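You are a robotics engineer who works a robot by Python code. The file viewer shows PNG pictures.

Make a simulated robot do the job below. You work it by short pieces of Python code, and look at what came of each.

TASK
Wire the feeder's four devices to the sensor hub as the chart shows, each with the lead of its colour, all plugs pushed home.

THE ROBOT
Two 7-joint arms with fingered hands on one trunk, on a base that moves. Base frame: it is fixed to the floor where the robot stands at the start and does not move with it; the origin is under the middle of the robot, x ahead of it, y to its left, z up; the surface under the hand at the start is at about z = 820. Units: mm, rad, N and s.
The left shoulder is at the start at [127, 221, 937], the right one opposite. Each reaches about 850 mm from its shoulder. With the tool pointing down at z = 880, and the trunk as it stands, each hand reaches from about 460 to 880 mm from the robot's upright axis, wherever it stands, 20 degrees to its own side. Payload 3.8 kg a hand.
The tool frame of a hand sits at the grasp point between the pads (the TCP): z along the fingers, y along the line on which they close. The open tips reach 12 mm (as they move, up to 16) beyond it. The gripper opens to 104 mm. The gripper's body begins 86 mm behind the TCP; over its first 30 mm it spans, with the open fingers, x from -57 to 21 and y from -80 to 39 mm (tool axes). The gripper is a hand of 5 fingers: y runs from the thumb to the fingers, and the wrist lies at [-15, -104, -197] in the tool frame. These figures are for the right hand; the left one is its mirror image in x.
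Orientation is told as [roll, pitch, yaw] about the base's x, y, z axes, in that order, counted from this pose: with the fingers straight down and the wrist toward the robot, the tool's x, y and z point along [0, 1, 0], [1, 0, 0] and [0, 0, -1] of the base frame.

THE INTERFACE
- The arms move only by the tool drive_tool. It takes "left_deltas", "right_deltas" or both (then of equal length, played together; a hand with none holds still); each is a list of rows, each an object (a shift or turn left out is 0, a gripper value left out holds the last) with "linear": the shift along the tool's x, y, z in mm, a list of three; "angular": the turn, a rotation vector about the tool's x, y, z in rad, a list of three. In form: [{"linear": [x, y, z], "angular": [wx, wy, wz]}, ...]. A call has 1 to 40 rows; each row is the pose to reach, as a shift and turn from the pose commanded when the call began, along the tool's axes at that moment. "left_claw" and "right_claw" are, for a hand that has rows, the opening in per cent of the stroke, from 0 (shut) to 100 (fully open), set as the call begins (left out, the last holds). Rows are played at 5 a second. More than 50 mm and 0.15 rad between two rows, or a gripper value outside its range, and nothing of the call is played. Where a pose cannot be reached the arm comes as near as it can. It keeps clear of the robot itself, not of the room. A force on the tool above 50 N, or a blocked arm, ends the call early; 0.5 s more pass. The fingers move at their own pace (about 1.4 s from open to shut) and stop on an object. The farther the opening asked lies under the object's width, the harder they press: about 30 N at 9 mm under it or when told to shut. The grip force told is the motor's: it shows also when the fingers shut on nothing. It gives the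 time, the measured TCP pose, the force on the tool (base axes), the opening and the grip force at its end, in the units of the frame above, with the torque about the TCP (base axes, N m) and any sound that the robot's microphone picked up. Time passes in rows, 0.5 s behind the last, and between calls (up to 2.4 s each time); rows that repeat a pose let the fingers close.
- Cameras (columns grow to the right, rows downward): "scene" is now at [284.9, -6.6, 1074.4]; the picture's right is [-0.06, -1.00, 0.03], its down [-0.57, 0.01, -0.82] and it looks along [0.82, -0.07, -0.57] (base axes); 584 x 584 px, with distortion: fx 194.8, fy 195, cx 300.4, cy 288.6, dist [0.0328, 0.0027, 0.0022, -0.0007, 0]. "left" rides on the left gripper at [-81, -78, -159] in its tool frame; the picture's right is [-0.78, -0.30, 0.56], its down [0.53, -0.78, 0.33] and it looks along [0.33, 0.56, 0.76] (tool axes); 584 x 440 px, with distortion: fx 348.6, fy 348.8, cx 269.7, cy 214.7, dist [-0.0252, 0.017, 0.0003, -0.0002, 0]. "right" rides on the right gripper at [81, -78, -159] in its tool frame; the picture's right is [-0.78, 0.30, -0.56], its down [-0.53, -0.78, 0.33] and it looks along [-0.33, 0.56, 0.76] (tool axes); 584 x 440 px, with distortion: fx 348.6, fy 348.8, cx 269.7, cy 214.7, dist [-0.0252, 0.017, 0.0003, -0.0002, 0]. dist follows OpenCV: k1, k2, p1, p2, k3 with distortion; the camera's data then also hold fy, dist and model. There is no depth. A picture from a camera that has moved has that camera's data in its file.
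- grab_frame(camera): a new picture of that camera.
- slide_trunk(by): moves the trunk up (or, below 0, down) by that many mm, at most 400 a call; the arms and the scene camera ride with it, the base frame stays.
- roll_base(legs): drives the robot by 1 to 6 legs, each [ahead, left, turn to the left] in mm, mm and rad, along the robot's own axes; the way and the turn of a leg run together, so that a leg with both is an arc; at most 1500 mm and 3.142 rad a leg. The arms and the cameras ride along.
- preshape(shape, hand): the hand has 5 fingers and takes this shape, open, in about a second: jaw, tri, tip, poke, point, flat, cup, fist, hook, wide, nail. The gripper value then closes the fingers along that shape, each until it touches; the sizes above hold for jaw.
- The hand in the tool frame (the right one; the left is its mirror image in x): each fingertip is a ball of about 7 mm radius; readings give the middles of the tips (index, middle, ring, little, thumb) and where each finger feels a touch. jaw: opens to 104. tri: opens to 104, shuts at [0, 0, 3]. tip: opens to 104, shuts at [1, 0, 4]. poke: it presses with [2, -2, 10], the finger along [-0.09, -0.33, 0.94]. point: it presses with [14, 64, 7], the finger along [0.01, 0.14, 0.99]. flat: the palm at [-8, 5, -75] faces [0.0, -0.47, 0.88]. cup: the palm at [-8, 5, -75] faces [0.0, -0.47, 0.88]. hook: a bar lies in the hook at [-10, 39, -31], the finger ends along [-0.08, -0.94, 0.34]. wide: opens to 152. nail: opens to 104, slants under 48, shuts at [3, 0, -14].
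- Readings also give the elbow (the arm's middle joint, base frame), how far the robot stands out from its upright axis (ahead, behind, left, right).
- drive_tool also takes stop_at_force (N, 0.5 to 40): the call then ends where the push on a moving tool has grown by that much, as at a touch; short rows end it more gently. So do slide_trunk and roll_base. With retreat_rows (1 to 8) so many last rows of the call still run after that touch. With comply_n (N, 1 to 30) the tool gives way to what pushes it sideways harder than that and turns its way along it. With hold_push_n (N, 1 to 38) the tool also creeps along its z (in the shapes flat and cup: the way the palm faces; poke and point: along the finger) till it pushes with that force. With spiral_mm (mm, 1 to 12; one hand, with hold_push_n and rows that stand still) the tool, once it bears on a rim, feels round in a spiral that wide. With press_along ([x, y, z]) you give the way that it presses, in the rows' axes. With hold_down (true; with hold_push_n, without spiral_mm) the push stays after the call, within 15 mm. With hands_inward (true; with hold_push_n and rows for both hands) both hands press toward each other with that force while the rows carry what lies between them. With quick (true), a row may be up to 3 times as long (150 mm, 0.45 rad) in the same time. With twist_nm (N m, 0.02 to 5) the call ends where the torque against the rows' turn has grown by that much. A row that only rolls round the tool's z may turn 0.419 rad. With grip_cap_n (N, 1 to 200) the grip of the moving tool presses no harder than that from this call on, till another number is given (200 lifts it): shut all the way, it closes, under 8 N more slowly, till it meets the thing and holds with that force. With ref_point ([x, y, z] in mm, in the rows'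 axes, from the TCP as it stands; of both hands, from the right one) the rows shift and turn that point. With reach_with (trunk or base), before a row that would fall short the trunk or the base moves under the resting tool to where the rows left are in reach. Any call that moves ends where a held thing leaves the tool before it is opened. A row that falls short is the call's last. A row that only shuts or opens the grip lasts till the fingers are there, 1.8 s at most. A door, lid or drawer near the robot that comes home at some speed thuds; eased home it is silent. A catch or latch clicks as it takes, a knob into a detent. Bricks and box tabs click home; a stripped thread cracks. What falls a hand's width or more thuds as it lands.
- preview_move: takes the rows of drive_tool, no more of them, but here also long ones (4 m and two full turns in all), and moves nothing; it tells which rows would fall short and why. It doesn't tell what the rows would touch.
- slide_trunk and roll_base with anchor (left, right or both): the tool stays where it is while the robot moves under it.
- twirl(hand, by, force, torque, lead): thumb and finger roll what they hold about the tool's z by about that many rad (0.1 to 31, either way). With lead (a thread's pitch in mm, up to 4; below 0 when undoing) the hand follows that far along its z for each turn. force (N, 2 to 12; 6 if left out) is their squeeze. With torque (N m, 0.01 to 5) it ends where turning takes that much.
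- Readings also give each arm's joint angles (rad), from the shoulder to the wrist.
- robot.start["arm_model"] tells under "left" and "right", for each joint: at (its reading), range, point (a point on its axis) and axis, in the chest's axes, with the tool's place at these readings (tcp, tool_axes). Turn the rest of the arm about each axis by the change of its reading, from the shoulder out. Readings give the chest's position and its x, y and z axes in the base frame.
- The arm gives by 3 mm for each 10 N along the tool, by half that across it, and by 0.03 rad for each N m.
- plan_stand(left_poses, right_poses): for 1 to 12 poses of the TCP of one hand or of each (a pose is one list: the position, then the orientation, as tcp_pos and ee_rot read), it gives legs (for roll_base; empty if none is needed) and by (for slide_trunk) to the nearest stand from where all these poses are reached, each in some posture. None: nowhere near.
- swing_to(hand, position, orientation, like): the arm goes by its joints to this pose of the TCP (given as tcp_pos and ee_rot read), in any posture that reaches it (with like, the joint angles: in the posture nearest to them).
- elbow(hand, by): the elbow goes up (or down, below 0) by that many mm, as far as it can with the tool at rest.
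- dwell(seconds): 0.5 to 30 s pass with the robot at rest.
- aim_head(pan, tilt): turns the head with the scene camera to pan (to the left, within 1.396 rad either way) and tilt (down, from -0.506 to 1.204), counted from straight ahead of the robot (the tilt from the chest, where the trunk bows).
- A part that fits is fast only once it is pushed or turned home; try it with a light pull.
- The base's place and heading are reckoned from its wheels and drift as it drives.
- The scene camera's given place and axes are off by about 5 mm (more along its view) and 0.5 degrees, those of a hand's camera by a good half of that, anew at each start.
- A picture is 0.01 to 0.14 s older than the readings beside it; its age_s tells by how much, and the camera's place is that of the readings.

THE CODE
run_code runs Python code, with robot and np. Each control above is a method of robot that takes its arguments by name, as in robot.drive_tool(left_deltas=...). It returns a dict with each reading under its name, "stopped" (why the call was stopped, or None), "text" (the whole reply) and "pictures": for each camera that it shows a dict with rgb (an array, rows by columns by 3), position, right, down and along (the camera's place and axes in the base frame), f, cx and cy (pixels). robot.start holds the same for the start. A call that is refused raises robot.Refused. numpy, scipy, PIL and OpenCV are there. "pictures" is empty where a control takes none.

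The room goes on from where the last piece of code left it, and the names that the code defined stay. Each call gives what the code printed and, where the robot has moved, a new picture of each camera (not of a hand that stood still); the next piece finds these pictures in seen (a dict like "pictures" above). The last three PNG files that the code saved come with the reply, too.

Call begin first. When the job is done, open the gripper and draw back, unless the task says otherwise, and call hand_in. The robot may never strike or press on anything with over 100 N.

Request:
begin()

```text
The code runs in /workdir/runs/start0.
clock: 0.0
left_tcp_pos: [429.1, 188.7, 1128.6]
left_ee_rot: [0.001, -0.001, 0.0]
left_wrist_force: [0.6, -0.5, -0.4]
left_moment: [-0.02, 0.02, -0.02]
left_opening: 103.5
left_gripper_force: 0.0
left_shape: jaw
left_fingertips: [[-6.3, 58.2, 2.4], [9.9, 58.9, 3.7], [27.4, 60.0, 0.0], [42.7, 57.4, -18.5], [0.4, -59.2, 1.5]]
left_joint angles: [2.826, 0.883, -1.232, 1.778, 1.801, -2.011, 0.967]
left_elbow: [258.6, 431.6, 1095.8]
right_tcp_pos: [465.2, -175.1, 1164.1]
right_ee_rot: [-0.001, -0.001, 0.0]
right_wrist_force: [-0.2, -0.7, 0.5]
right_moment: [-0.01, -0.04, -0.01]
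right_opening: 103.9
right_gripper_force: 0.1
right_shape: jaw
right_fingertips: [[5.1, 57.8, 4.1], [-11.1, 58.7, 3.2], [-28.1, 58.6, -0.3], [-43.0, 57.3, -19.0], [-0.2, -59.6, 2.7]]
right_joint angles: [2.847, 0.733, -1.267, 1.541, -1.419, 2.011, -2.276]
right_elbow: [277.4, -397.6, 1118.1]
trunk travel left (down, up): [-50.0, 406.0]
robot x, y, heading: [1.5, -1.1, -0.003]
stands out: [541.0, 316.0, 504.0, 471.0]
chest position: [90.6, 0.9, 953.2]
chest axes: [[0.9097, 0.0, -0.4153], [0.0, 1.0, 0.0], [0.4153, 0.0, 0.9097]]
head pan, tilt: [-0.068, 0.176]
at 0 s; pictures: scene, right, left
```

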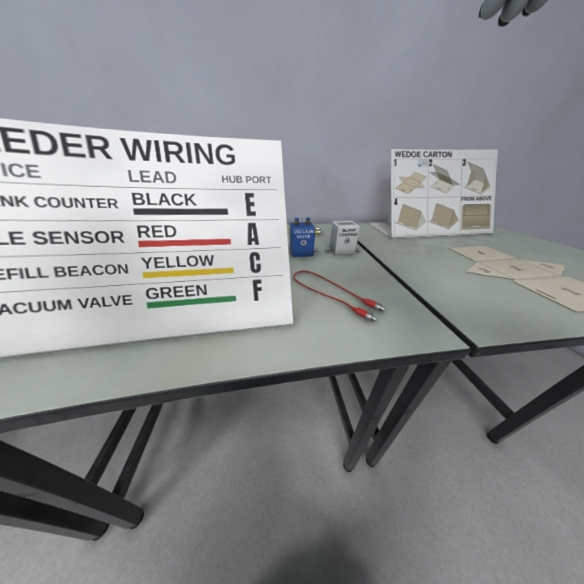

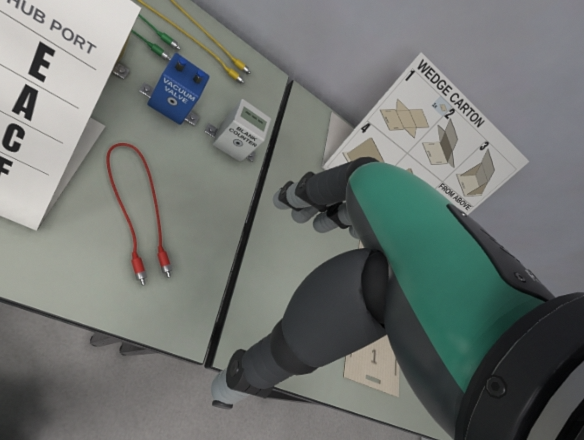

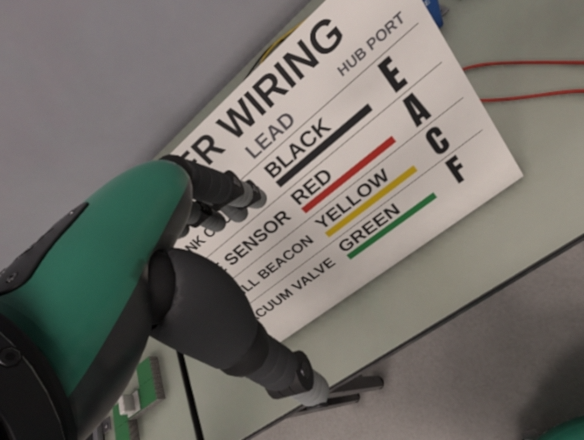

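```python
import numpy as np, cv2, json
from PIL import Image
for k,v in robot.start.items():
    if k not in ('pictures','text'): print(k, v)
for k,p in robot.start['pictures'].items():
    print(k,{a:(b if a!='rgb' else b.shape) for a,b in p.items()})
r=robot.aim_head(pan=0.6,tilt=0.1)
print(r['text'])
```

```text
stopped None
clock 0.0
left_tcp_pos [429.1, 188.7, 1128.6]
left_ee_rot [0.001, -0.001, 0.0]
left_wrist_force [0.6, -0.5, -0.4]
left_moment [-0.02, 0.02, -0.02]
left_opening 103.5
left_gripper_force 0.0
left_shape jaw
left_fingertips [[-6.3, 58.2, 2.4], [9.9, 58.9, 3.7], [27.4, 60.0, 0.0], [42.7, 57.4, -18.5], [0.4, -59.2, 1.5]]
left_joint angles [2.826, 0.883, -1.232, 1.778, 1.801, -2.011, 0.967]
left_elbow [258.6, 431.6, 1095.8]
right_tcp_pos [465.2, -175.1, 1164.1]
right_ee_rot [-0.001, -0.001, 0.0]
right_wrist_force [-0.2, -0.7, 0.5]
right_moment [-0.01, -0.04, -0.01]
right_opening 103.9
right_gripper_force 0.1
right_shape jaw
right_fingertips [[5.1, 57.8, 4.1], [-11.1, 58.7, 3.2], [-28.1, 58.6, -0.3], [-43.0, 57.3, -19.0], [-0.2, -59.6, 2.7]]
right_joint angles [2.847, 0.733, -1.267, 1.541, -1.419, 2.011, -2.276]
right_elbow [277.4, -397.6, 1118.1]
trunk travel left (down, up) [-50.0, 406.0]
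robot x, y, heading [1.5, -1.1, -0.003]
stands out [541.0, 316.0, 504.0, 471.0]
chest position [90.6, 0.9, 953.2]
chest axes [[0.9097, 0.0, -0.4153], [0.0, 1.0, 0.0], [0.4153, 0.0, 0.9097]]
head pan, tilt [-0.068, 0.176]
arm_model {'left': {'at': [2.82569, 0.88296, -1.23133, 1.77901, 1.80135, -2.0101, 0.96761], 'range': [[-1.15192, 2.96706], [-0.40143, 2.56563], [-2.56563, 2.56563], [0.03491, 2.51327], [-2.86234, 2.86234], [-2.00713, 2.00713], [-3.00197, 3.00197]], 'point': [[39.6, 152.1, 0.1], [39.6, 221.1, 0.1], [56.8, 288.8, 53.0], [94.4, 429.0, 199.9], [86.0, 369.5, 290.9], [57.2, 203.2, 436.8], [105.6, 203.2, 410.5]], 'axis': [[0.0, -1.0, 0.0], [-0.9506, 0.0, 0.3103], [-0.197, -0.7726, -0.6035], [0.9762, -0.2114, -0.0481], [0.1292, 0.7454, -0.654], [-0.3925, -0.5672, -0.7241], [-0.8791, 0.0, 0.4766]], 'slides': [False, False, False, False, False, False, False], 'tcp': [234.1, 188.2, 300.7], 'tool_axes': [[0.0, 1.0, 0.0001], [0.9097, 0.0, 0.4153], [0.4153, 0.0001, -0.9097]]}, 'right': {'at': [2.84576, 0.73356, -1.26676, 1.54147, -1.41965, 2.00992, -2.27661], 'range': [[-1.15192, 2.96706], [-0.40143, 2.56563], [-2.56563, 2.56563], [0.03491, 2.51327], [-2.86234, 2.86234], [-2.00713, 2.00713], [-3.00197, 3.00197]], 'point': [[39.6, -152.1, 0.1], [39.6, -221.1, 0.1], [58.5, -279.8, 62.4], [99.8, -395.6, 228.3], [96.4, -343.8, 324.2], [75.4, -190.1, 484.5], [123.8, -190.1, 458.3]], 'axis': [[0.0, -1.0, 0.0], [0.9567, 0.0, -0.2912], [0.2163, -0.6695, 0.7106], [-0.9712, -0.2224, 0.0861], [-0.094, 0.6888, 0.7188], [-0.3628, 0.6486, -0.6691], [0.8791, 0.0001, -0.4766]], 'slides': [False, False, False, False, False, False, False], 'tcp': [252.3, -175.1, 348.4], 'tool_axes': [[-0.0001, 1.0, 0.0], [0.9097, 0.0001, 0.4152], [0.4152, 0.0001, -0.9097]]}}
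scene {'position': array([ 284.9,   -6.6, 1074.4]), 'right': array([-0.0623, -0.9977,  0.0284]), 'down': array([-0.5676,  0.012 , -0.8232]), 'along': array([ 0.821 , -0.0674, -0.567 ]), 'f': 194.8, 'cx': 300.4, 'cy': 288.6, 'fy': 195.0, 'dist': array([ 0.0328,  0.0027,  0.0022, -0.0007,  0.    ]), 'model': 'radial', 'age_s': 0.047, 'rgb': (584, 584, 3)}
right {'position': array([ 387.4,  -93.6, 1323.5]), 'right': array([ 0.2944, -0.776 ,  0.5578]), 'down': array([-0.7774, -0.5339, -0.3326]), 'along': array([ 0.556 , -0.3357, -0.7604]), 'f': 348.6, 'cx': 269.7, 'cy': 214.7, 'fy': 348.8, 'dist': array([-0.0252,  0.017 ,  0.0003, -0.0002,  0.    ]), 'model': 'radial', 'age_s': 0.048, 'rgb': (440, 584, 3)}
left {'position': array([ 349.4,  106.5, 1287.8]), 'right': array([-0.2974, -0.7755, -0.5569]), 'down': array([-0.7777,  0.5351, -0.33  ]), 'along': array([ 0.5538,  0.3349, -0.7622]), 'f': 348.6, 'cx': 269.7, 'cy': 214.7, 'fy': 348.8, 'dist': array([-0.0252,  0.017 ,  0.0003, -0.0002,  0.    ]), 'model': 'radial', 'age_s': 0.03, 'rgb': (440, 584, 3)}
clock: 1.4
left_tcp_pos: [429.1, 188.7, 1128.6]
left_ee_rot: [0.001, -0.001, 0.0]
left_wrist_force: [0.6, -0.4, -0.8]
left_moment: [-0.01, 0.0, -0.05]
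left_opening: 103.5
left_gripper_force: 0.2
left_shape: jaw
left_fingertips: [[-6.3, 58.2, 2.4], [9.9, 58.9, 3.7], [27.4, 60.0, 0.0], [42.7, 57.4, -18.5], [0.4, -59.2, 1.5]]
left_joint angles: [2.826, 0.883, -1.232, 1.778, 1.801, -2.011, 0.967]
left_elbow: [258.6, 431.6, 1095.8]
right_tcp_pos: [465.2, -175.1, 1164.2]
right_ee_rot: [-0.001, -0.001, 0.0]
right_wrist_force: [0.6, 0.3, 0.0]
right_moment: [0.0, 0.01, -0.02]
right_opening: 103.9
right_gripper_force: 0.1
right_shape: jaw
right_fingertips: [[5.1, 57.8, 4.1], [-11.1, 58.7, 3.2], [-28.1, 58.6, -0.3], [-43.0, 57.3, -19.0], [-0.2, -59.6, 2.7]]
right_joint angles: [2.847, 0.733, -1.267, 1.541, -1.419, 2.011, -2.276]
right_elbow: [277.4, -397.6, 1118.1]
trunk travel left (down, up): [-50.0, 406.0]
robot x, y, heading: [1.5, -1.1, -0.003]
stands out: [541.0, 316.0, 504.0, 471.0]
chest position: [90.6, 0.9, 953.2]
chest axes: [[0.9097, 0.0, -0.4153], [0.0, 1.0, 0.0], [0.4153, 0.0, 0.9097]]
head pan, tilt: [0.599, 0.099]
at 1 s; pictures: scene
```

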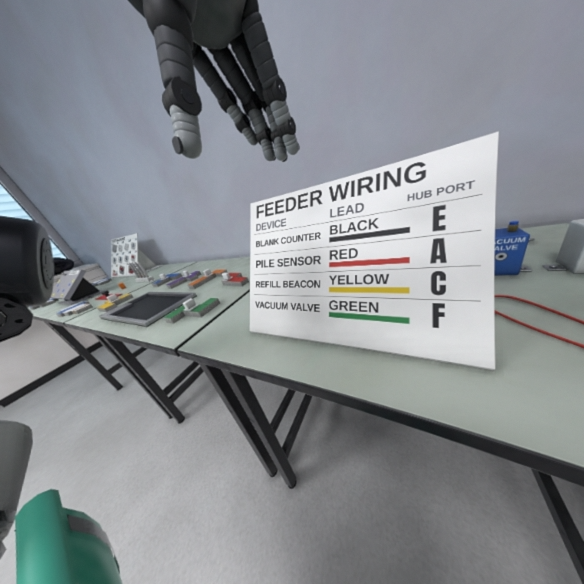

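```python
def show(r):
    for k in ['clock','stopped','left_tcp_pos','left_ee_rot','left_wrist_force','left_opening','left_gripper_force','right_tcp_pos','right_ee_rot','right_wrist_force','right_opening','right_gripper_force','robot x, y, heading','chest position','trunk travel left (down, up)','head pan, tilt']:
        print(k, r.get(k),end=' | ')
    print()
r=robot.slide_trunk(by=300)
print(r['text'])
r=robot.aim_head(pan=0.0,tilt=0.6)
show(r)
```

```text
clock: 5.8
left_tcp_pos: [428.2, 188.2, 1427.4]
left_ee_rot: [0.0, 0.004, 0.0]
left_wrist_force: [0.1, -0.1, -0.1]
left_moment: [-0.01, 0.01, -0.03]
left_opening: 103.5
left_gripper_force: 0.0
left_shape: jaw
left_fingertips: [[-6.3, 58.2, 2.4], [9.9, 58.9, 3.7], [27.4, 60.0, 0.0], [42.7, 57.4, -18.5], [0.4, -59.2, 1.5]]
left_joint angles: [1.995, 0.749, -0.969, 1.662, 1.414, -2.009, 0.822]
left_elbow: [225.8, 400.8, 1382.4]
right_tcp_pos: [466.9, -174.7, 1463.9]
right_ee_rot: [-0.006, 0.003, -0.001]
right_wrist_force: [0.0, -0.2, -0.5]
right_moment: [0.03, 0.01, -0.01]
right_opening: 103.9
right_gripper_force: 0.1
right_shape: jaw
right_fingertips: [[5.1, 57.8, 4.1], [-11.1, 58.7, 3.2], [-28.1, 58.6, -0.3], [-43.0, 57.3, -19.0], [-0.2, -59.6, 2.7]]
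right_joint angles: [2.196, 0.644, -1.201, 1.395, -1.677, 1.899, -2.421]
right_elbow: [221.9, -374.0, 1425.0]
trunk travel left (down, up): [-350.0, 106.0]
robot x, y, heading: [1.5, -1.1, -0.003]
stands out: [542.0, 316.0, 482.0, 451.0]
chest position: [-19.4, 1.2, 1280.1]
chest axes: [[0.9995, 0.0, -0.0317], [0.0, 1.0, -0.0001], [0.0317, 0.0001, 0.9995]]
head pan, tilt: [0.599, 0.099]
clock 7.2 | stopped None | left_tcp_pos [428.7, 188.4, 1428.8] | left_ee_rot [0.0, 0.002, -0.002] | left_wrist_force [0.0, -0.8, 0.5] | left_opening 103.5 | left_gripper_force 0.0 | right_tcp_pos [465.3, -176.3, 1465.3] | right_ee_rot [-0.006, 0.001, -0.001] | right_wrist_force [1.1, 0.0, 0.3] | right_opening 103.9 | right_gripper_force 0.0 | robot x, y, heading [1.5, -1.1, -0.003] | chest position [-21.2, 0.4, 1281.0] | trunk travel left (down, up) [-350.0, 106.0] | head pan, tilt [0.0, 0.602] |
at 7 s; pictures: scene, right, left
```

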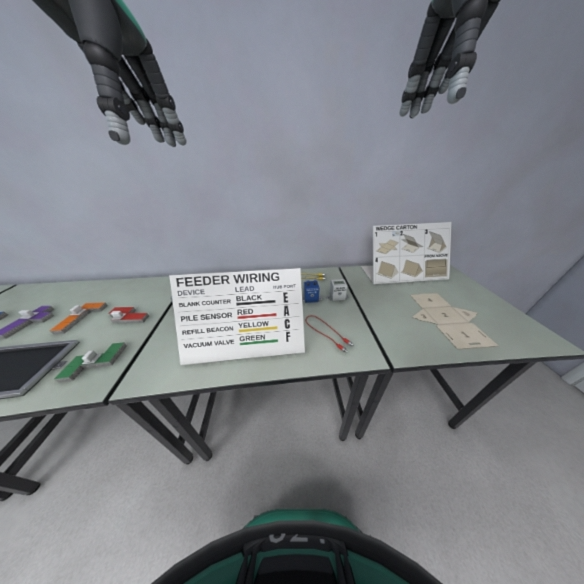

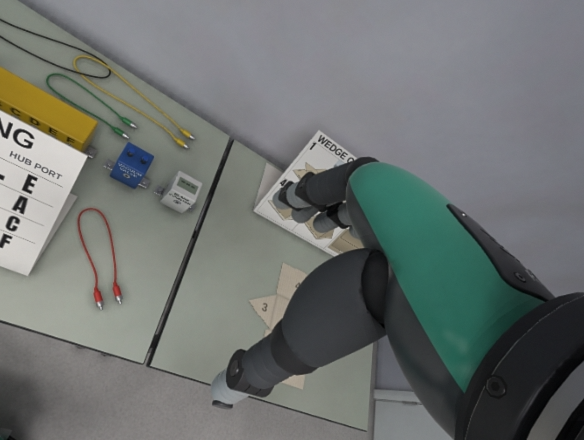

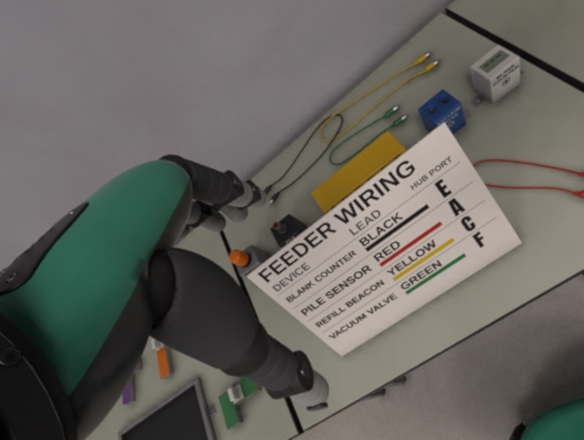

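```python
from scipy.spatial.transform import Rotation as Rot, Slerp
R0=np.array([[0,1,0],[1,0,0],[0,0,-1.]]).T
def e2R(e): return Rot.from_euler('xyz',e).as_matrix()@R0
def R2e(R): return Rot.from_matrix(R@R0.T).as_euler('xyz')
def KD(p): return np.array([[p['f'],0,p['cx']],[0,p.get('fy',p['f']),p['cy']],[0,0,1.]]),np.array(p['dist'],float)
def camR(p): return np.array([p['right'],p['down'],p['along']],float).T
def ray(p,u,v):
    K,D=KD(p)
    x=cv2.undistortPointsIter(np.array([[[u,v]]],float),K,D,None,None,(3,50,1e-9))[0,0]
    d=camR(p)@np.array([x[0],x[1],1.]); return np.array(p['position'],float),d/np.linalg.norm(d)
def onz(p,u,v,z):
    o,d=ray(p,u,v); return o+d*(z-o[2])/d[2]
def onplane(p,u,v,p0,n):
    o,d=ray(p,u,v); return o+d*np.dot(np.array(p0)-o,n)/np.dot(d,n)
def proj(p,X):
    X=np.atleast_2d(np.array(X,float)); K,D=KD(p)
    Xc=(X-np.array(p['position']))@camR(p)
    uv,_=cv2.projectPoints(Xc,np.zeros(3),np.zeros(3),K,D); return uv[:,0].squeeze()
def tri(obs):
    A=np.zeros((3,3));b=np.zeros(3);rs=[]
    for p,u,v in obs:
        o,d=ray(p,u,v); M=np.eye(3)-np.outer(d,d); A+=M;b+=M@o; rs.append((o,M))
    X=np.linalg.solve(A,b); return X,[round(float(np.linalg.norm(M@(X-o))),1) for o,M in rs]
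def crop(p,box,s=4,name='c.png',grid=True):
    x0,y0,x1,y1=box
    im=cv2.resize(np.ascontiguousarray(p['rgb'][y0:y1,x0:x1]),None,fx=s,fy=s,interpolation=cv2.INTER_CUBIC)
    if grid:
        st=20 if (x1-x0)>100 else 10
        if (x1-x0)>300: st=50
        for x in range((x0//st+1)*st,x1,st):
            X=int((x-x0+.5)*s); cv2.line(im,(X,0),(X,8),(255,0,255),1); cv2.putText(im,str(x),(X-12,20),0,0.4,(255,0,255),1)
        for y in range((y0//st+1)*st,y1,st):
            Y=int((y-y0+.5)*s); cv2.line(im,(0,Y),(8,Y),(255,0,255),1); cv2.putText(im,str(y),(10,Y+4),0,0.4,(255,0,255),1)
    Image.fromarray(im).save(name)
np.set_printoptions(precision=1,suppress=True)
P0=robot.start['pictures']; P1=dict(seen)
print('blank counter socket',tri([(P0['right'],237,142),(P1['right'],177,203),(P1['left'],506,81),(P0['scene'],347,241)]))
print('vac socket',tri([(P0['right'],172,101),(P0['scene'],305,241)]))
print('chart TR',tri([(P0['right'],141,7),(P1['right'],88,156),(P1['left'],444,123),(P0['scene'],281,140)]))
print('chart BR',tri([(P0['right'],36,230),(P1['right'],28,275),(P1['left'],521,243),(P0['scene'],293,323)]))
print('chart TL',tri([(P1['left'],245,275),(P1['scene'],169,275)]))
print('chart BL',tri([(P1['left'],342,356),(P1['scene'],180,366)]))
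print('table corner',tri([(P0['right'],205,366),(P1['right'],146,364),(P0['scene'],468,349)]))
print('table corner far',tri([(P0['right'],289,77),(P1['right'],230,138),(P1['left'],447,12)]))
print('red tip',tri([(P0['right'],142,284),(P1['right'],101,309),(P0['scene'],376,320)]))
print('beacon', onz(P1['left'],238,257,880))
print('yellow tips', onz(P1['right'],193,138,825), onz(P1['right'],187,148,825))
print('black tips', onz(P1['left'],265,192,825), onz(P1['left'],270,204,825))
crop(P1['left'],(200,20,540,300),3,'a.png')
crop(P1['right'],(0,0,260,330),3,'b.png')
```

```text
blank counter socket (array([ 808.8, -182.9,  872.4]), [3.2, 4.6, 3.2, 5.3])
vac socket (array([785.8, -59. , 882.3]), [3.4, 3.4])
chart TR (array([ 672.4,   -3.6, 1086. ]), [5.0, 4.0, 5.2, 4.8])
chart BR (array([526.1, -18.1, 831.7]), [5.1, 3.2, 6.7, 4.2])
chart TL (array([ 627.5,  408.9, 1096.6]), [0.3, 0.3])
chart BL (array([479.6, 393.6, 839.4]), [0.9, 0.9])
table corner (array([ 473.6, -303.8,  818. ]), [5.3, 2.9, 7.6])
table corner far (array([1115.6, -231.8,  829.2]), [0.2, 4.6, 4.7])
red tip (array([ 528.6, -166.4,  834.9]), [2.9, 1.4, 3.7])
beacon [807.7 547.2 880. ]
yellow tips [1040.4 -140.6  825. ] [ 998.8 -141.5  825. ]
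black tips [981.8 426.9 825. ] [934.2 426.1 825. ]
at 7 s; pictures: a.png, b.png
```

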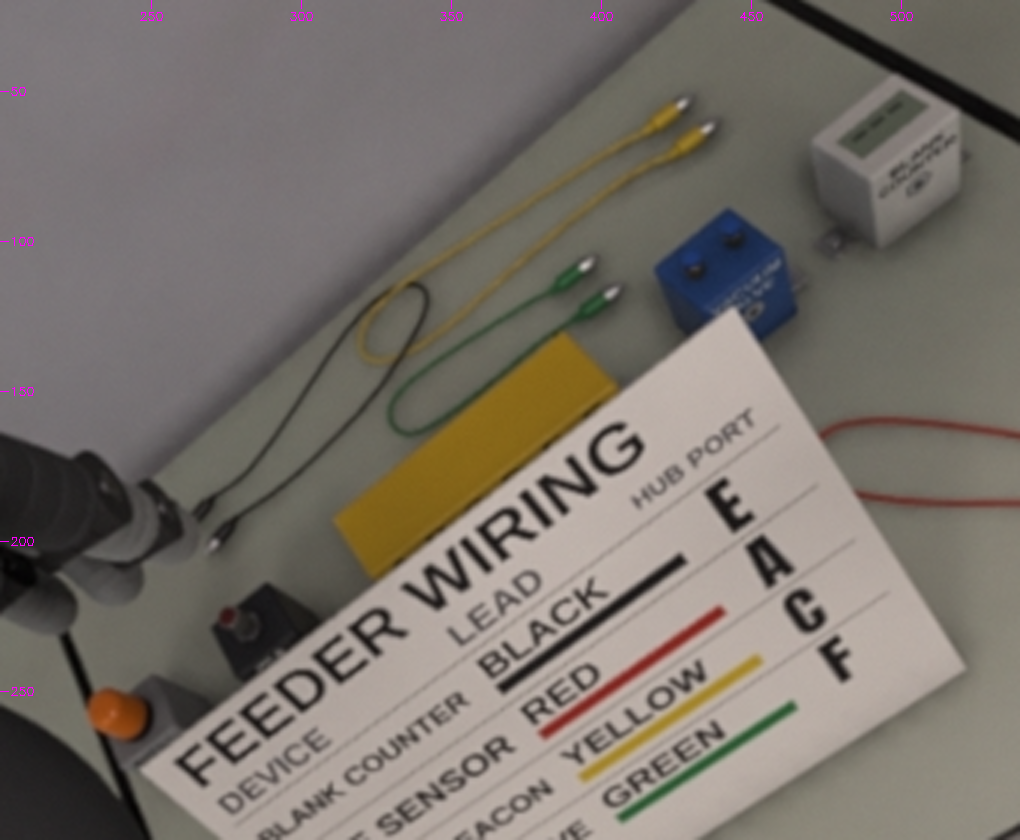

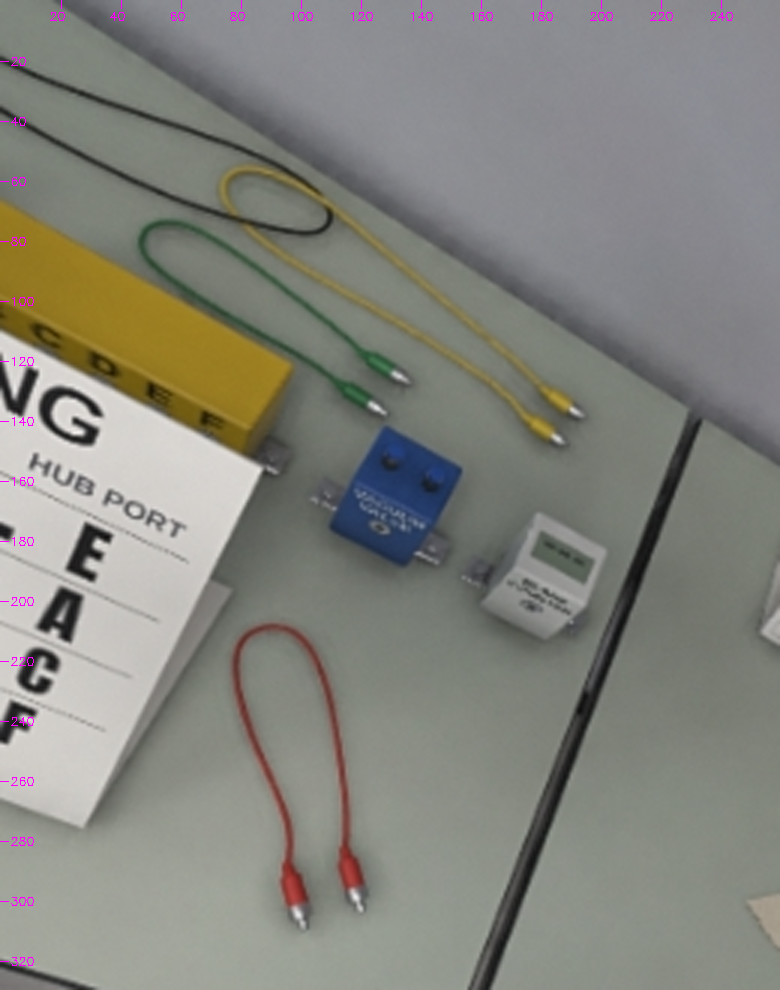

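```python
S={'last':r}
def upd(r):
    S['last']=r; return r
def pose(h,r=None):
    r=r or S['last']; return np.array(r[h+'_tcp_pos'],float), e2R(r[h+'_ee_rot'])
def mkrows(p0,Rc,wps,step=35,astep=0.11):
    rows=[];pp,Rp=p0,Rc
    for p,R in wps:
        p=np.array(p,float); R=Rp if R is None else R
        rv=Rot.from_matrix(Rp.T@R).as_rotvec()
        n=int(max(1,np.ceil(np.linalg.norm(p-pp)/step),np.ceil(np.linalg.norm(rv)/astep)))
        for i in range(1,n+1):
            pi=pp+(p-pp)*i/n; Ri=Rp@Rot.from_rotvec(rv*i/n).as_matrix()
            rows.append({'linear':[float(a) for a in Rc.T@(pi-p0)],'angular':[float(a) for a in Rot.from_matrix(Rc.T@Ri).as_rotvec()]})
        pp,Rp=p,R
    return rows
def brief(r,h):
    print(h,'pos',r[h+'_tcp_pos'],'rot',r[h+'_ee_rot'],'F',r[h+'_wrist_force'],'open',r[h+'_opening'],'grip',r[h+'_gripper_force'],'stop',r['stopped'],'t',r['clock'])
    t=r['text'].split('\n')
    for l in t:
        if not (l.startswith(('left_','right_','clock','trunk travel','robot x','stands out','chest','head pan')) ) and l.strip(): print('   >',l)
def prev(h,wps,step=200,astep=0.5):
    p0,Rc=pose(h)
    r=robot.preview_move(**{h+'_deltas':mkrows(p0,Rc,wps,step,astep)})
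    print(r['text']); return r
def go(h,wps,claw=None,step=35,astep=0.11,hold=0,quiet=False,**kw):
    p0,Rc=pose(h)
    rows=mkrows(p0,Rc,wps,step,astep); rows+= [rows[-1]]*hold
    assert len(rows)<=40,len(rows)
    a={h+'_deltas':rows}
    if claw is not None: a[h+'_claw']=claw
    r=upd(robot.drive_tool(**a,**kw))
    if not quiet: brief(r,h)
    return r
CAM={'right':(np.array([81,-78,-159.]),np.array([[-0.78,0.30,-0.56],[-0.53,-0.78,0.33],[-0.33,0.56,0.76]]).T),
     'left':(np.array([-81,-78,-159.]),np.array([[-0.78,-0.30,0.56],[0.53,-0.78,0.33],[0.33,0.56,0.76]]).T)}
for h in CAM:
    p,R=pose(h,robot.start); c=P0[h]
    CAM[h]=(R.T@(np.array(c['position'])-p),R.T@camR(c)); print(h,CAM[h][0],CAM[h][1].round(3).tolist())
prev('right',[([720,-100,1300],e2R([0,0,0]))])
prev('left',[([720,400,1300],e2R([0,0,0]))])
```

```text
right [  81.3  -77.6 -159.6] [[-0.777, -0.534, -0.335], [0.295, -0.778, 0.555], [-0.557, 0.332, 0.761]]
left [ -82.   -79.5 -159.4] [[-0.776, 0.535, 0.334], [-0.298, -0.778, 0.553], [0.556, 0.33, 0.763]]
right hand would fall short: row 2 (row 2: the arm is stretched; short by 32.0 mm and 0.0 rad; no clear posture reaches the last pose from here; it does with the base 100.0 mm ahead and 0.0 to the left; it does with the tool turned by [0.367, -0.367, 0.0] rad about the base axes; with reach_with the robot looks for a place from which the rows are in reach)
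right fingertips at the last pose, as now bent (base frame): [[778.0, -91.0, 1298.0], [779.0, -108.0, 1296.0], [779.0, -125.0, 1300.0], [777.0, -141.0, 1319.0], [661.0, -98.0, 1298.0]]
left hand would fall short: row 2 (row 2: the arm is stretched; short by 56.0 mm and 0.0 rad; no clear posture reaches the last pose from here; it does with the base 100.0 mm ahead and 0.0 to the left; it does with the tool turned by [0.367, -0.367, 0.0] rad about the base axes; with reach_with the robot looks for a place from which the rows are in reach)
left fingertips at the last pose, as now bent (base frame): [[778.0, 395.0, 1298.0], [779.0, 412.0, 1297.0], [780.0, 429.0, 1301.0], [777.0, 444.0, 1320.0], [661.0, 400.0, 1299.0]]
at 7 s; pictures: scene
```

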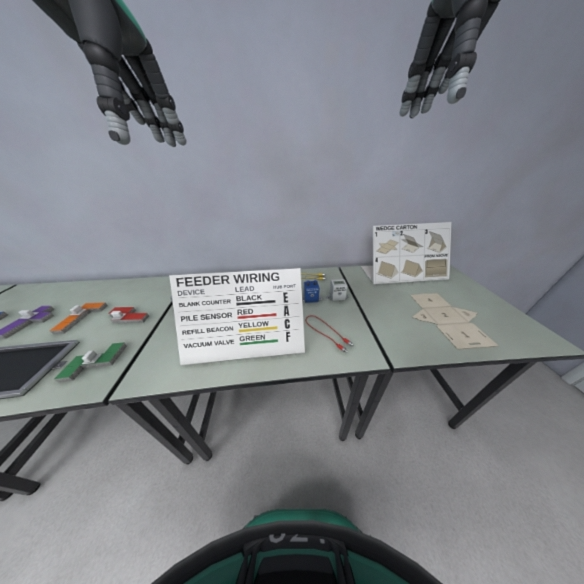

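```python
def lookpose(h,cpos,tgt,Rpref,px=None):
    c,Rcam=CAM[h]
    if px is None: px=(170,170) if h=='right' else (370,170)
    dt=Rcam@np.array([(px[0]-269.7)/348.6,(px[1]-214.7)/348.8,1]); dt/=np.linalg.norm(dt)
    d=np.array(tgt,float)-cpos; d/=np.linalg.norm(d)
    a=Rpref@dt; ax=np.cross(a,d); s=np.linalg.norm(ax)
    R=Rot.from_rotvec(ax/s*np.arctan2(s,a@d)).as_matrix()@Rpref
    return np.array(cpos,float)-R@c,R
p,R=lookpose('right',[600,-280,1250],[740,150,860],e2R([0,0,0.5]))
print(p,R2e(R).round(2).tolist())
prev('right',[(p,R)])
pl,Rl=lookpose('left',[580,620,1300],[720,250,860],e2R([0,0,-0.5]))
print(pl,R2e(Rl).round(2).tolist())
prev('left',[(pl,Rl)])
```

```text
[ 677.2 -202.7 1088.2] [0.47, -0.18, 0.79]
right hand would fall short: row 2, 3 (row 2: joint 7 at its end (1 is at the shoulder); short by 38.0 mm and 0.087 rad; the last pose is in reach with the trunk moved by -150.0 mm; with reach_with the robot looks for a place from which the rows are in reach)
right fingertips at the last pose, as now bent (base frame): [[713.0, -154.0, 1099.0], [725.0, -162.0, 1091.0], [737.0, -174.0, 1087.0], [750.0, -192.0, 1096.0], [636.0, -239.0, 1075.0]]
[ 656.6  565.4 1128. ] [-0.4, -0.08, -0.75]
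left hand would fall short: row 3 (row 3: the arm is stretched; short by 168.0 mm and 0.262 rad; no clear posture reaches the last pose from here; it does with the base 212.0 mm ahead and 212.0 to the left; with reach_with the robot looks for a place from which the rows are in reach)
left fingertips at the last pose, as now bent (base frame): [[694.0, 521.0, 1133.0], [706.0, 531.0, 1126.0], [718.0, 543.0, 1123.0], [730.0, 561.0, 1134.0], [613.0, 605.0, 1122.0]]
at 7 s; pictures: scene
```

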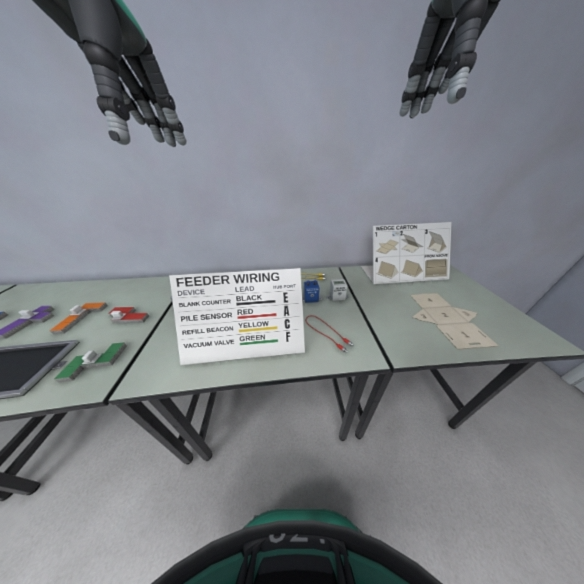

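```python
r=upd(robot.slide_trunk(by=-170)); show(r)
p,R=lookpose('right',[590,-300,1250],[740,150,860],e2R([0,0,0.3]))
print(p,R2e(R).round(2).tolist())
rr=prev('right',[(p,R)])
if 'fall short' not in rr['text']:
    go('right',[(p,R)])
r=upd(robot.aim_head(pan=0,tilt=0.9))
print(r['text'])
```

```text
clock 9.8 | stopped None | left_tcp_pos [426.5, 187.8, 1260.0] | left_ee_rot [0.0, -0.002, 0.001] | left_wrist_force [0.5, -0.7, -0.2] | left_opening 103.5 | left_gripper_force 0.2 | right_tcp_pos [463.2, -174.7, 1297.4] | right_ee_rot [0.004, -0.004, 0.0] | right_wrist_force [-0.8, 0.8, 0.5] | right_opening 103.9 | right_gripper_force 0.1 | robot x, y, heading [1.4, -1.1, -0.003] | chest position [26.6, -0.6, 1105.9] | trunk travel left (down, up) [-180.0, 276.0] | head pan, tilt [0.0, 0.602] | 
[ 658.4 -220.8 1085.2] [0.59, -0.15, 0.66]
right hand would fall short: row 2 (row 2: joint 7 at its end (1 is at the shoulder); short by 79.0 mm and 0.244 rad; another posture of the arm reaches the last pose; with reach_with the robot looks for a place from which the rows are in reach)
right fingertips at the last pose, as now bent (base frame): [[700.0, -182.0, 1091.0], [711.0, -191.0, 1081.0], [721.0, -203.0, 1075.0], [733.0, -223.0, 1082.0], [613.0, -257.0, 1072.0]]
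clock: 11.0
left_tcp_pos: [429.2, 187.7, 1259.7]
left_ee_rot: [0.0, 0.003, 0.0]
left_wrist_force: [0.7, -0.8, 0.5]
left_moment: [-0.01, -0.01, -0.02]
left_opening: 103.5
left_gripper_force: 0.1
left_shape: jaw
left_fingertips: [[-6.3, 58.2, 2.4], [9.9, 58.9, 3.7], [27.4, 60.0, 0.0], [42.7, 57.4, -18.5], [0.4, -59.2, 1.5]]
left_joint angles: [2.309, 0.829, -1.056, 1.756, 1.58, -2.012, 0.911]
left_elbow: [246.8, 419.0, 1221.5]
right_tcp_pos: [464.6, -175.4, 1295.3]
right_ee_rot: [0.003, -0.002, 0.001]
right_wrist_force: [0.6, 0.0, 0.2]
right_moment: [-0.01, 0.01, -0.01]
right_opening: 103.9
right_gripper_force: 0.1
right_shape: jaw
right_fingertips: [[5.1, 57.8, 4.1], [-11.1, 58.7, 3.2], [-28.1, 58.6, -0.3], [-43.0, 57.3, -19.0], [-0.2, -59.6, 2.7]]
right_joint angles: [2.361, 0.681, -1.093, 1.511, -1.644, 2.009, -2.335]
right_elbow: [257.3, -383.6, 1246.6]
trunk travel left (down, up): [-180.0, 276.0]
robot x, y, heading: [1.5, -1.1, -0.003]
stands out: [541.0, 316.0, 497.0, 463.0]
chest position: [28.4, -0.2, 1106.3]
chest axes: [[0.9803, 0.0, -0.1977], [0.0, 1.0, 0.0], [0.1977, 0.0, 0.9803]]
head pan, tilt: [0.0, 0.901]
at 11 s; pictures: scene, right, left
```

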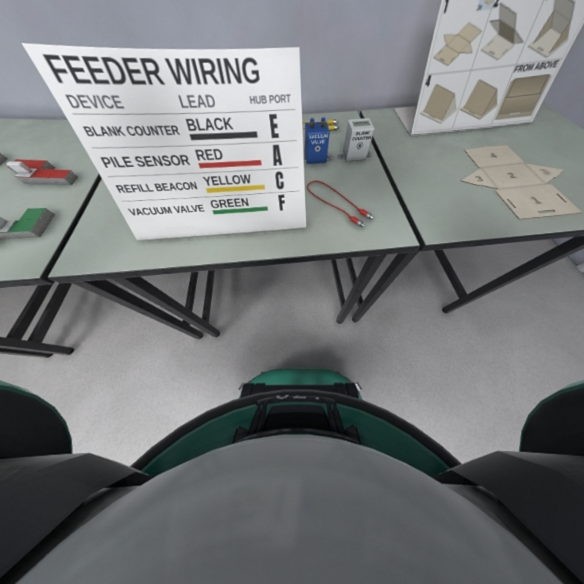

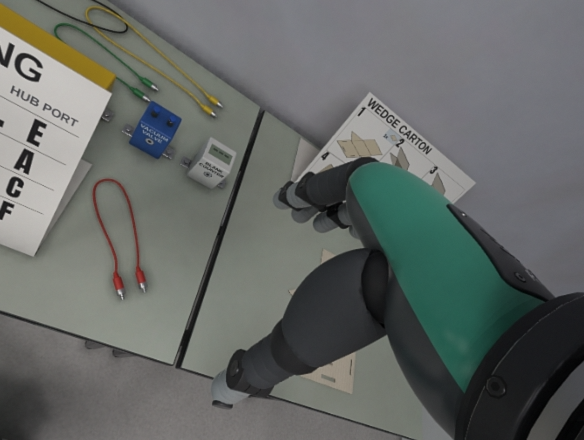

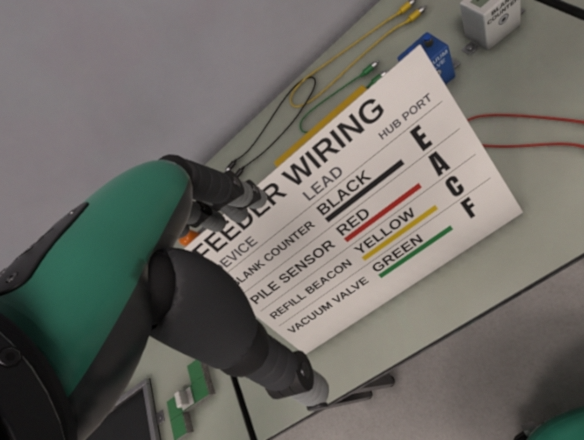

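```python
from scipy.optimize import least_squares
AM=robot.start['arm_model']
def chest(r=None):
    r=r or S['last']; return np.array(r['chest position'],float),np.array(r['chest axes'],float).T
def rotm(a,t):
    K=np.array([[0,-a[2],a[1]],[a[2],0,-a[0]],[-a[1],a[0],0]]); return np.eye(3)+np.sin(t)*K+(1-np.cos(t))*K@K
def fkc(h,q):
    m=AM[h]; R=np.eye(3); t=np.zeros(3); pts=[]
    for i in range(7):
        a=np.array(m['axis'][i]);a=a/np.linalg.norm(a);P=np.array(m['point'][i])
        pts.append(R@P+t)
        Ri=rotm(a,q[i]-m['at'][i]); t=R@(P-Ri@P)+t; R=R@Ri
    return R@np.array(m['tcp'])+t,R@np.array(m['tool_axes']).T,np.array(pts)
def fk(h,q,ch=None):
    cp,cR=ch or chest(); p,R,pts=fkc(h,q); return cR@p+cp,cR@R,pts@cR.T+cp
for h in ['left','right']:
    p,R,pts=fk(h,S['last'][h+'_joint angles']); print(p,R2e(R).round(3).tolist(),pose(h)[0]); print(pts)
    print((pts[5]-p)@R,(pts[6]-p)@R)
def ik(h,p,R,ch=None,q0=None,n=12,seed=0,margin=0.03):
    rg=np.array(AM[h]['range']); lo=rg[:,0]+margin;hi=rg[:,1]-margin; rs=np.random.RandomState(seed); out=[]
    ch=ch or chest(); mid=(lo+hi)/2
    for i in range(n):
        qi=np.clip(q0,lo+1e-3,hi-1e-3) if (q0 is not None and i==0) else lo+(hi-lo)*rs.rand(7)
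        def f(q):
            pp,RR,_=fk(h,q,ch); return np.r_[(pp-p)/100,Rot.from_matrix(RR.T@R).as_rotvec(),0.01*((q-mid)/(hi-lo)*2)**3]
        s=least_squares(f,qi,bounds=(lo,hi),max_nfev=60)
        e=np.linalg.norm(s.fun[:6])
        if e<0.01 and not any(np.abs(s.x-o).max()<0.3 for o in out): out.append(s.x)
    return out
p,R=lookpose('right',[590,-300,1250],[740,150,860],e2R([0,0,0.3]))
for q in ik('right',p,R): print(q.round(2).tolist(),fk('right',q)[2][3])
```

```text
[ 429.1  187.6 1260.7] [-0.001, 0.0, -0.0] [ 429.2  187.7 1259.7]
[[  67.2  151.9 1098.6]
 [  67.2  220.9 1098.6]
 [ 118.   285.5 1129. ]
 [ 245.3  418.8 1222.2]
 [ 283.3  362.1 1307.3]
 [ 324.8  202.9 1458. ]
 [ 357.8  202.8 1413.9]]
[  15.  -104.4 -197.3] [  15.   -71.3 -153.3]
[ 465.4 -175.4 1295.6] [0.003, 0.0, -0.001] [ 464.6 -175.4 1295.3]
[[  67.2 -152.3 1098.6]
 [  67.2 -221.3 1098.6]
 [ 123.7 -276.5 1136.6]
 [ 261.7 -384.7 1245.6]
 [ 306.2 -336.2 1332.6]
 [ 361.  -191.  1492.8]
 [ 394.2 -190.9 1448.9]]
[ -15.  -104.4 -197.3] [ -15.   -71.3 -153.3]
[2.02, 0.64, -1.66, 0.66, -0.6, 1.39, 2.67] [ 312.  -371.9 1158.3]
[2.12, -0.04, 1.94, 0.66, 2.05, 1.8, 2.22] [ 346.1 -237.8 1188.6]
[1.75, 0.57, -0.86, 0.66, 1.87, -1.56, -0.35] [ 325.8 -359.5 1113.3]
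[1.68, 0.11, 0.58, 0.66, 0.42, -1.94, -0.52] [ 357.  -268.1 1098.3]
at 11 s; pictures: none, as the robot has not moved
```

```python
def swing(h,p,R,like=None):
    a=dict(hand=h,position=[float(x) for x in p],orientation=[float(x) for x in R2e(R)])
    if like is not None: a['like']=[float(x) for x in like]
    r=upd(robot.swing_to(**a)); brief(r,h); print(r[h+'_joint angles']); return r
pm=np.array([500,-260,1250.]); Rm=e2R([0.3,-0.4,0.2])
sol=ik('right',pm,Rm)
for q in sol: print(q.round(2).tolist())
swing('right',pm,Rm,like=[2.0,0.7,-1.0,1.5,1.6,-1.6,0.4])
rr=prev('right',[(p,R)])
if 'fall short' not in rr['text']:
    go('right',[(p,R)])
```

```text
[1.92, 1.27, -0.85, 1.84, -1.46, 1.32, -2.63]
[1.91, 1.27, -0.83, 1.84, 1.68, -1.32, 0.51]
[1.54, 1.03, -0.31, 1.84, 1.46, -1.58, 0.51]
[0.07, 1.88, 0.81, 1.84, -1.13, 1.0, -2.73]
Traceback (most recent call last):
  File "code8", line 9, in <module>
    swing('right',pm,Rm,like=[2.0,0.7,-1.0,1.5,1.6,-1.6,0.4])
    ~~~~~^^^^^^^^^^^^^^^^^^^^^^^^^^^^^^^^^^^^^^^^^^^^^^^^^^^^
  File "code8", line 5, in swing
    r=upd(robot.swing_to(**a)); brief(r,h); print(r[h+'_joint angles']); return r
          ~~~~~~~~~~~~~~^^^^^
Refused: it found no way there; nothing moved
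at 11 s; pictures: scene
```

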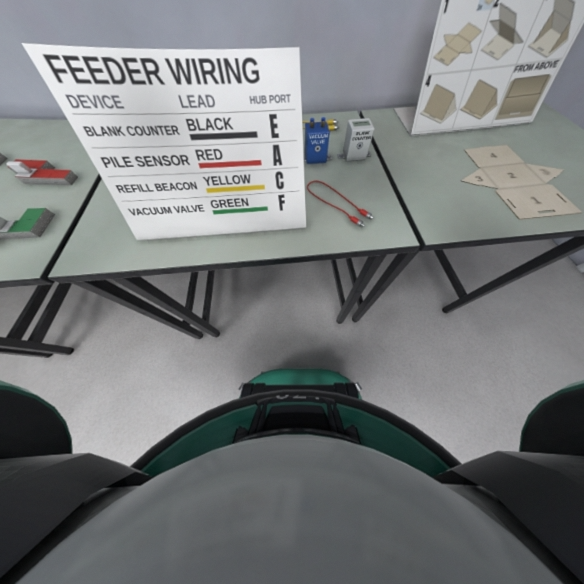

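```python
qa=np.array([1.3,0.7,-0.5,1.6,-1.5,0.3,-2.0])
pa,Ra,pts=fk('right',qa); print(pa,R2e(Ra).round(2).tolist()); print(pts)
qb=np.array([1.3,0.7,-0.5,1.6,1.0,-0.5,0.5])
pb,Rb,pts=fk('right',qb); print(pb,R2e(Rb).round(2).tolist())
qc=np.array(S['last']['right_joint angles'])
for s in np.linspace(0,1,6): print(fk('right',qc+(qa-qc)*s)[0],fk('right',qa+(qb-qa)*s)[0])
```

```text
[ 646.2 -140.2 1329.1] [1.93, -0.26, -0.28]
[[  67.2 -152.3 1098.6]
 [  67.2 -221.3 1098.6]
 [ 127.1 -277.8 1068.3]
 [ 286.4 -398.5 1016.6]
 [ 375.6 -376.9 1075.4]
 [ 521.1 -290.9 1221.1]
 [ 559.3 -259.  1244.7]]
[ 705.4 -165.7 1241.8] [0.8, -1.01, -0.16]
[ 465.4 -175.4 1295.6] [ 646.2 -140.2 1329.1]
[ 518.3 -111.7 1279.2] [ 637.7 -187.9 1381.8]
[ 555.8  -65.4 1283. ] [ 668.9 -244.2 1382.4]
[ 587.4  -50.9 1301.5] [ 711.1 -261.4 1335.5]
[ 618.2  -75.9 1321.8] [ 728.2 -227.1 1276.7]
[ 646.2 -140.2 1329.1] [ 705.4 -165.7 1241.8]
at 11 s; pictures: none, as the robot has not moved
```

```python
try:
    swing('right',pa,Ra,like=qa)
    swing('right',pb,Rb,like=qb)
except robot.Refused as e: print('refused',e)
p,R=lookpose('right',[590,-300,1250],[740,150,860],e2R([0,0,0.3]))
rr=prev('right',[(p,R)])
if 'fall short' not in rr['text']:
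    go('right',[(p,R)])
```

```text
refused it found no way there; nothing moved
right hand would fall short: row 2 (row 2: joint 7 at its end (1 is at the shoulder); short by 78.0 mm and 0.244 rad; another posture of the arm reaches the last pose; with reach_with the robot looks for a place from which the rows are in reach)
right fingertips at the last pose, as now bent (base frame): [[699.0, -181.0, 1094.0], [710.0, -190.0, 1084.0], [720.0, -202.0, 1078.0], [732.0, -222.0, 1085.0], [612.0, -256.0, 1075.0]]
at 11 s; pictures: scene
```

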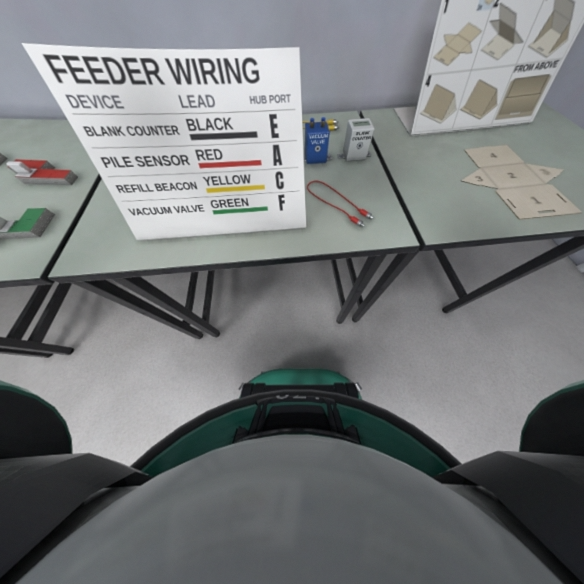

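```python
go('right',[([560,-220,1330],e2R([0.0,-0.7,0.0]))])
print(S['last']['right_joint angles'])
qa=np.array([1.6,0.8,-0.8,1.5,-1.5,0.4,-2.0])
qb=np.array([1.6,0.8,-0.8,1.5,1.0,-0.5,0.5])
for q in (qa,qb):
    p_,R_,pts=fk('right',q); print(p_,R2e(R_).round(2).tolist(),pts[3])
    try: swing('right',p_,R_,like=q)
    except robot.Refused as e: print('refused',e)
```

```text
right pos [559.4, -220.7, 1329.9] rot [-0.004, -0.695, 0.001] F [0.6, 0.8, 0.5] open 103.6 grip 0.1 stop None t 12.7
   > right joints allow a turn about the tool's z of: [2.443, -0.524]
[2.323, 0.981, -1.222, 1.82, -2.063, 1.365, -2.328]
[ 664.9 -126.8 1328.5] [1.65, -0.31, -0.27] [ 286.5 -416.1 1079.9]
refused it found no way there; nothing moved
[ 721.6 -182.9 1271.5] [0.4, -1.05, 0.09] [ 286.5 -416.1 1079.9]
refused it found no way there; nothing moved
at 13 s; pictures: scene, right
```

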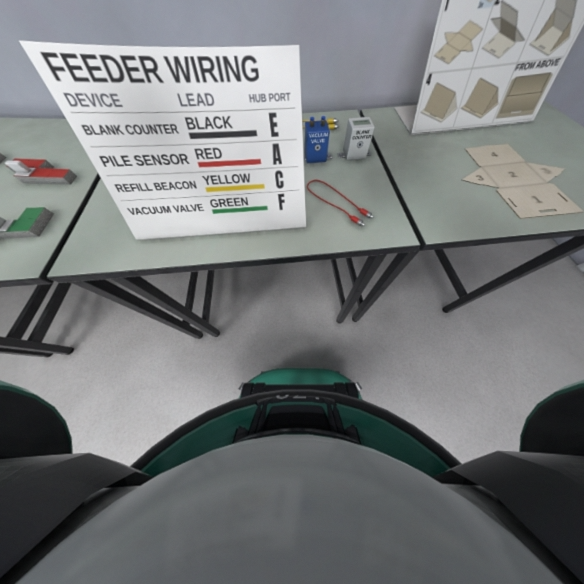

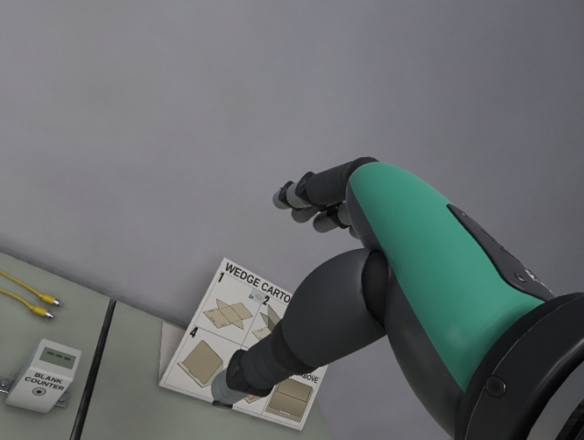

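```python
p_,R_=pose('right')
q=np.array(S['last']['right_joint angles'])
print(fk('right',q)[0],R2e(fk('right',q)[1]).round(3).tolist())
try: swing('right',p_+[0,-20,0],e2R([0.2,-0.7,0.1]))
except robot.Refused as e: print('refused',e)
q=np.array(S['last']['right_joint angles'])
print(fk('right',q)[0],R2e(fk('right',q)[1]).round(3).tolist())
q2=q.copy(); q2[5]-=0.5
p_,R_,pts=fk('right',q2); print(p_,R2e(R_).round(2).tolist(),pts[3])
try: swing('right',p_,R_,like=q2)
except robot.Refused as e: print('refused',e)
```

```text
[ 560.  -221.2 1330.8] [-0.002, -0.696, -0.002]
right pos [559.6, -240.3, 1330.6] rot [0.199, -0.704, 0.101] F [0.2, 0.5, -0.1] open 103.6 grip 0.0 stop None t 13.7
[2.169, 1.122, -1.073, 1.775, -1.799, 1.133, -2.505]
[ 558.7 -240.4 1331.8] [0.198, -0.705, 0.101]
[ 548.  -191.3 1429. ] [0.36, -1.14, 0.2] [ 199.2 -472.7 1170.8]
right pos [549.2, -191.0, 1429.8] rot [0.359, -1.138, 0.197] F [-0.1, 0.5, -0.5] open 103.6 grip 0.1 stop None t 15.0
[2.225, 1.131, -1.141, 1.772, -1.782, 0.614, -2.498]
at 15 s; pictures: scene, right
```

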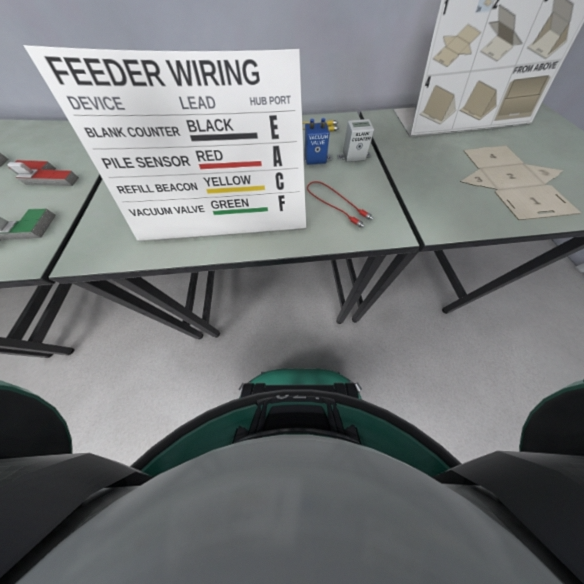

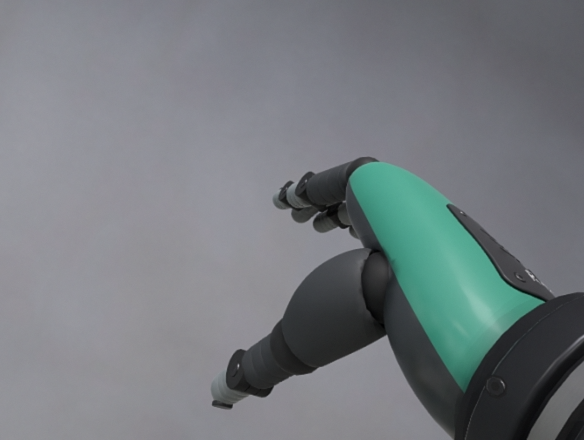

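```python
def swq(h,q):
    p_,R_,pts=fk(h,np.array(q,float)); print('target',p_,R2e(R_).round(2).tolist())
    try: swing(h,p_,R_,like=q); return True
    except robot.Refused as e: print('refused',e); return False
base=[2.1,1.1,-1.1,1.7]
for w in ([-1.2,0.4,-2.0],[-0.4,0.3,-1.2],[0.4,-0.3,-0.6],[1.2,-0.6,0.0],[1.6,-1.1,0.4]):
    if not swq('right',base+w): break
```

```text
target [ 523.2 -151.2 1456.8] [1.62, -0.5, -0.22]
right pos [524.0, -152.2, 1456.6] rot [1.621, -0.497, -0.221] F [0.6, -0.2, -0.2] open 103.6 grip 0.1 stop None t 16.3
[2.021, 1.084, -1.002, 1.703, -1.26, 0.429, -1.969]
target [ 489.6 -175.5 1527.2] [2.68, 0.32, 0.6]
right pos [490.2, -175.7, 1527.4] rot [2.688, 0.324, 0.602] F [-0.5, -0.4, 0.2] open 103.7 grip 0.1 stop None t 18.1
[2.087, 1.1, -1.08, 1.703, -0.419, 0.3, -1.182]
target [ 581.1 -294.8 1517.6] [-2.25, -0.2, 1.28]
right pos [581.8, -294.5, 1517.4] rot [-2.254, -0.202, 1.283] F [-0.2, 0.5, -0.2] open 103.7 grip 0.1 stop None t 20.2
[2.089, 1.1, -1.091, 1.702, 0.396, -0.298, -0.599]
target [ 611.8 -246.  1398.5] [-0.96, -0.95, 1.12]
right pos [611.8, -246.4, 1398.4] rot [-0.951, -0.953, 1.113] F [0.3, 0.4, -0.1] open 103.7 grip 0.1 stop None t 21.8
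[2.019, 1.084, -1.009, 1.7, 1.189, -0.625, -0.023]
target [ 564.6 -215.1 1286.6] [0.19, -0.57, 0.32]
right pos [565.1, -215.3, 1287.0] rot [0.188, -0.57, 0.319] F [-0.7, 0.1, -0.2] open 103.7 grip 0.1 stop None t 23.1
[2.011, 1.087, -1.002, 1.712, 1.557, -1.129, 0.408]
at 23 s; pictures: scene, right
```

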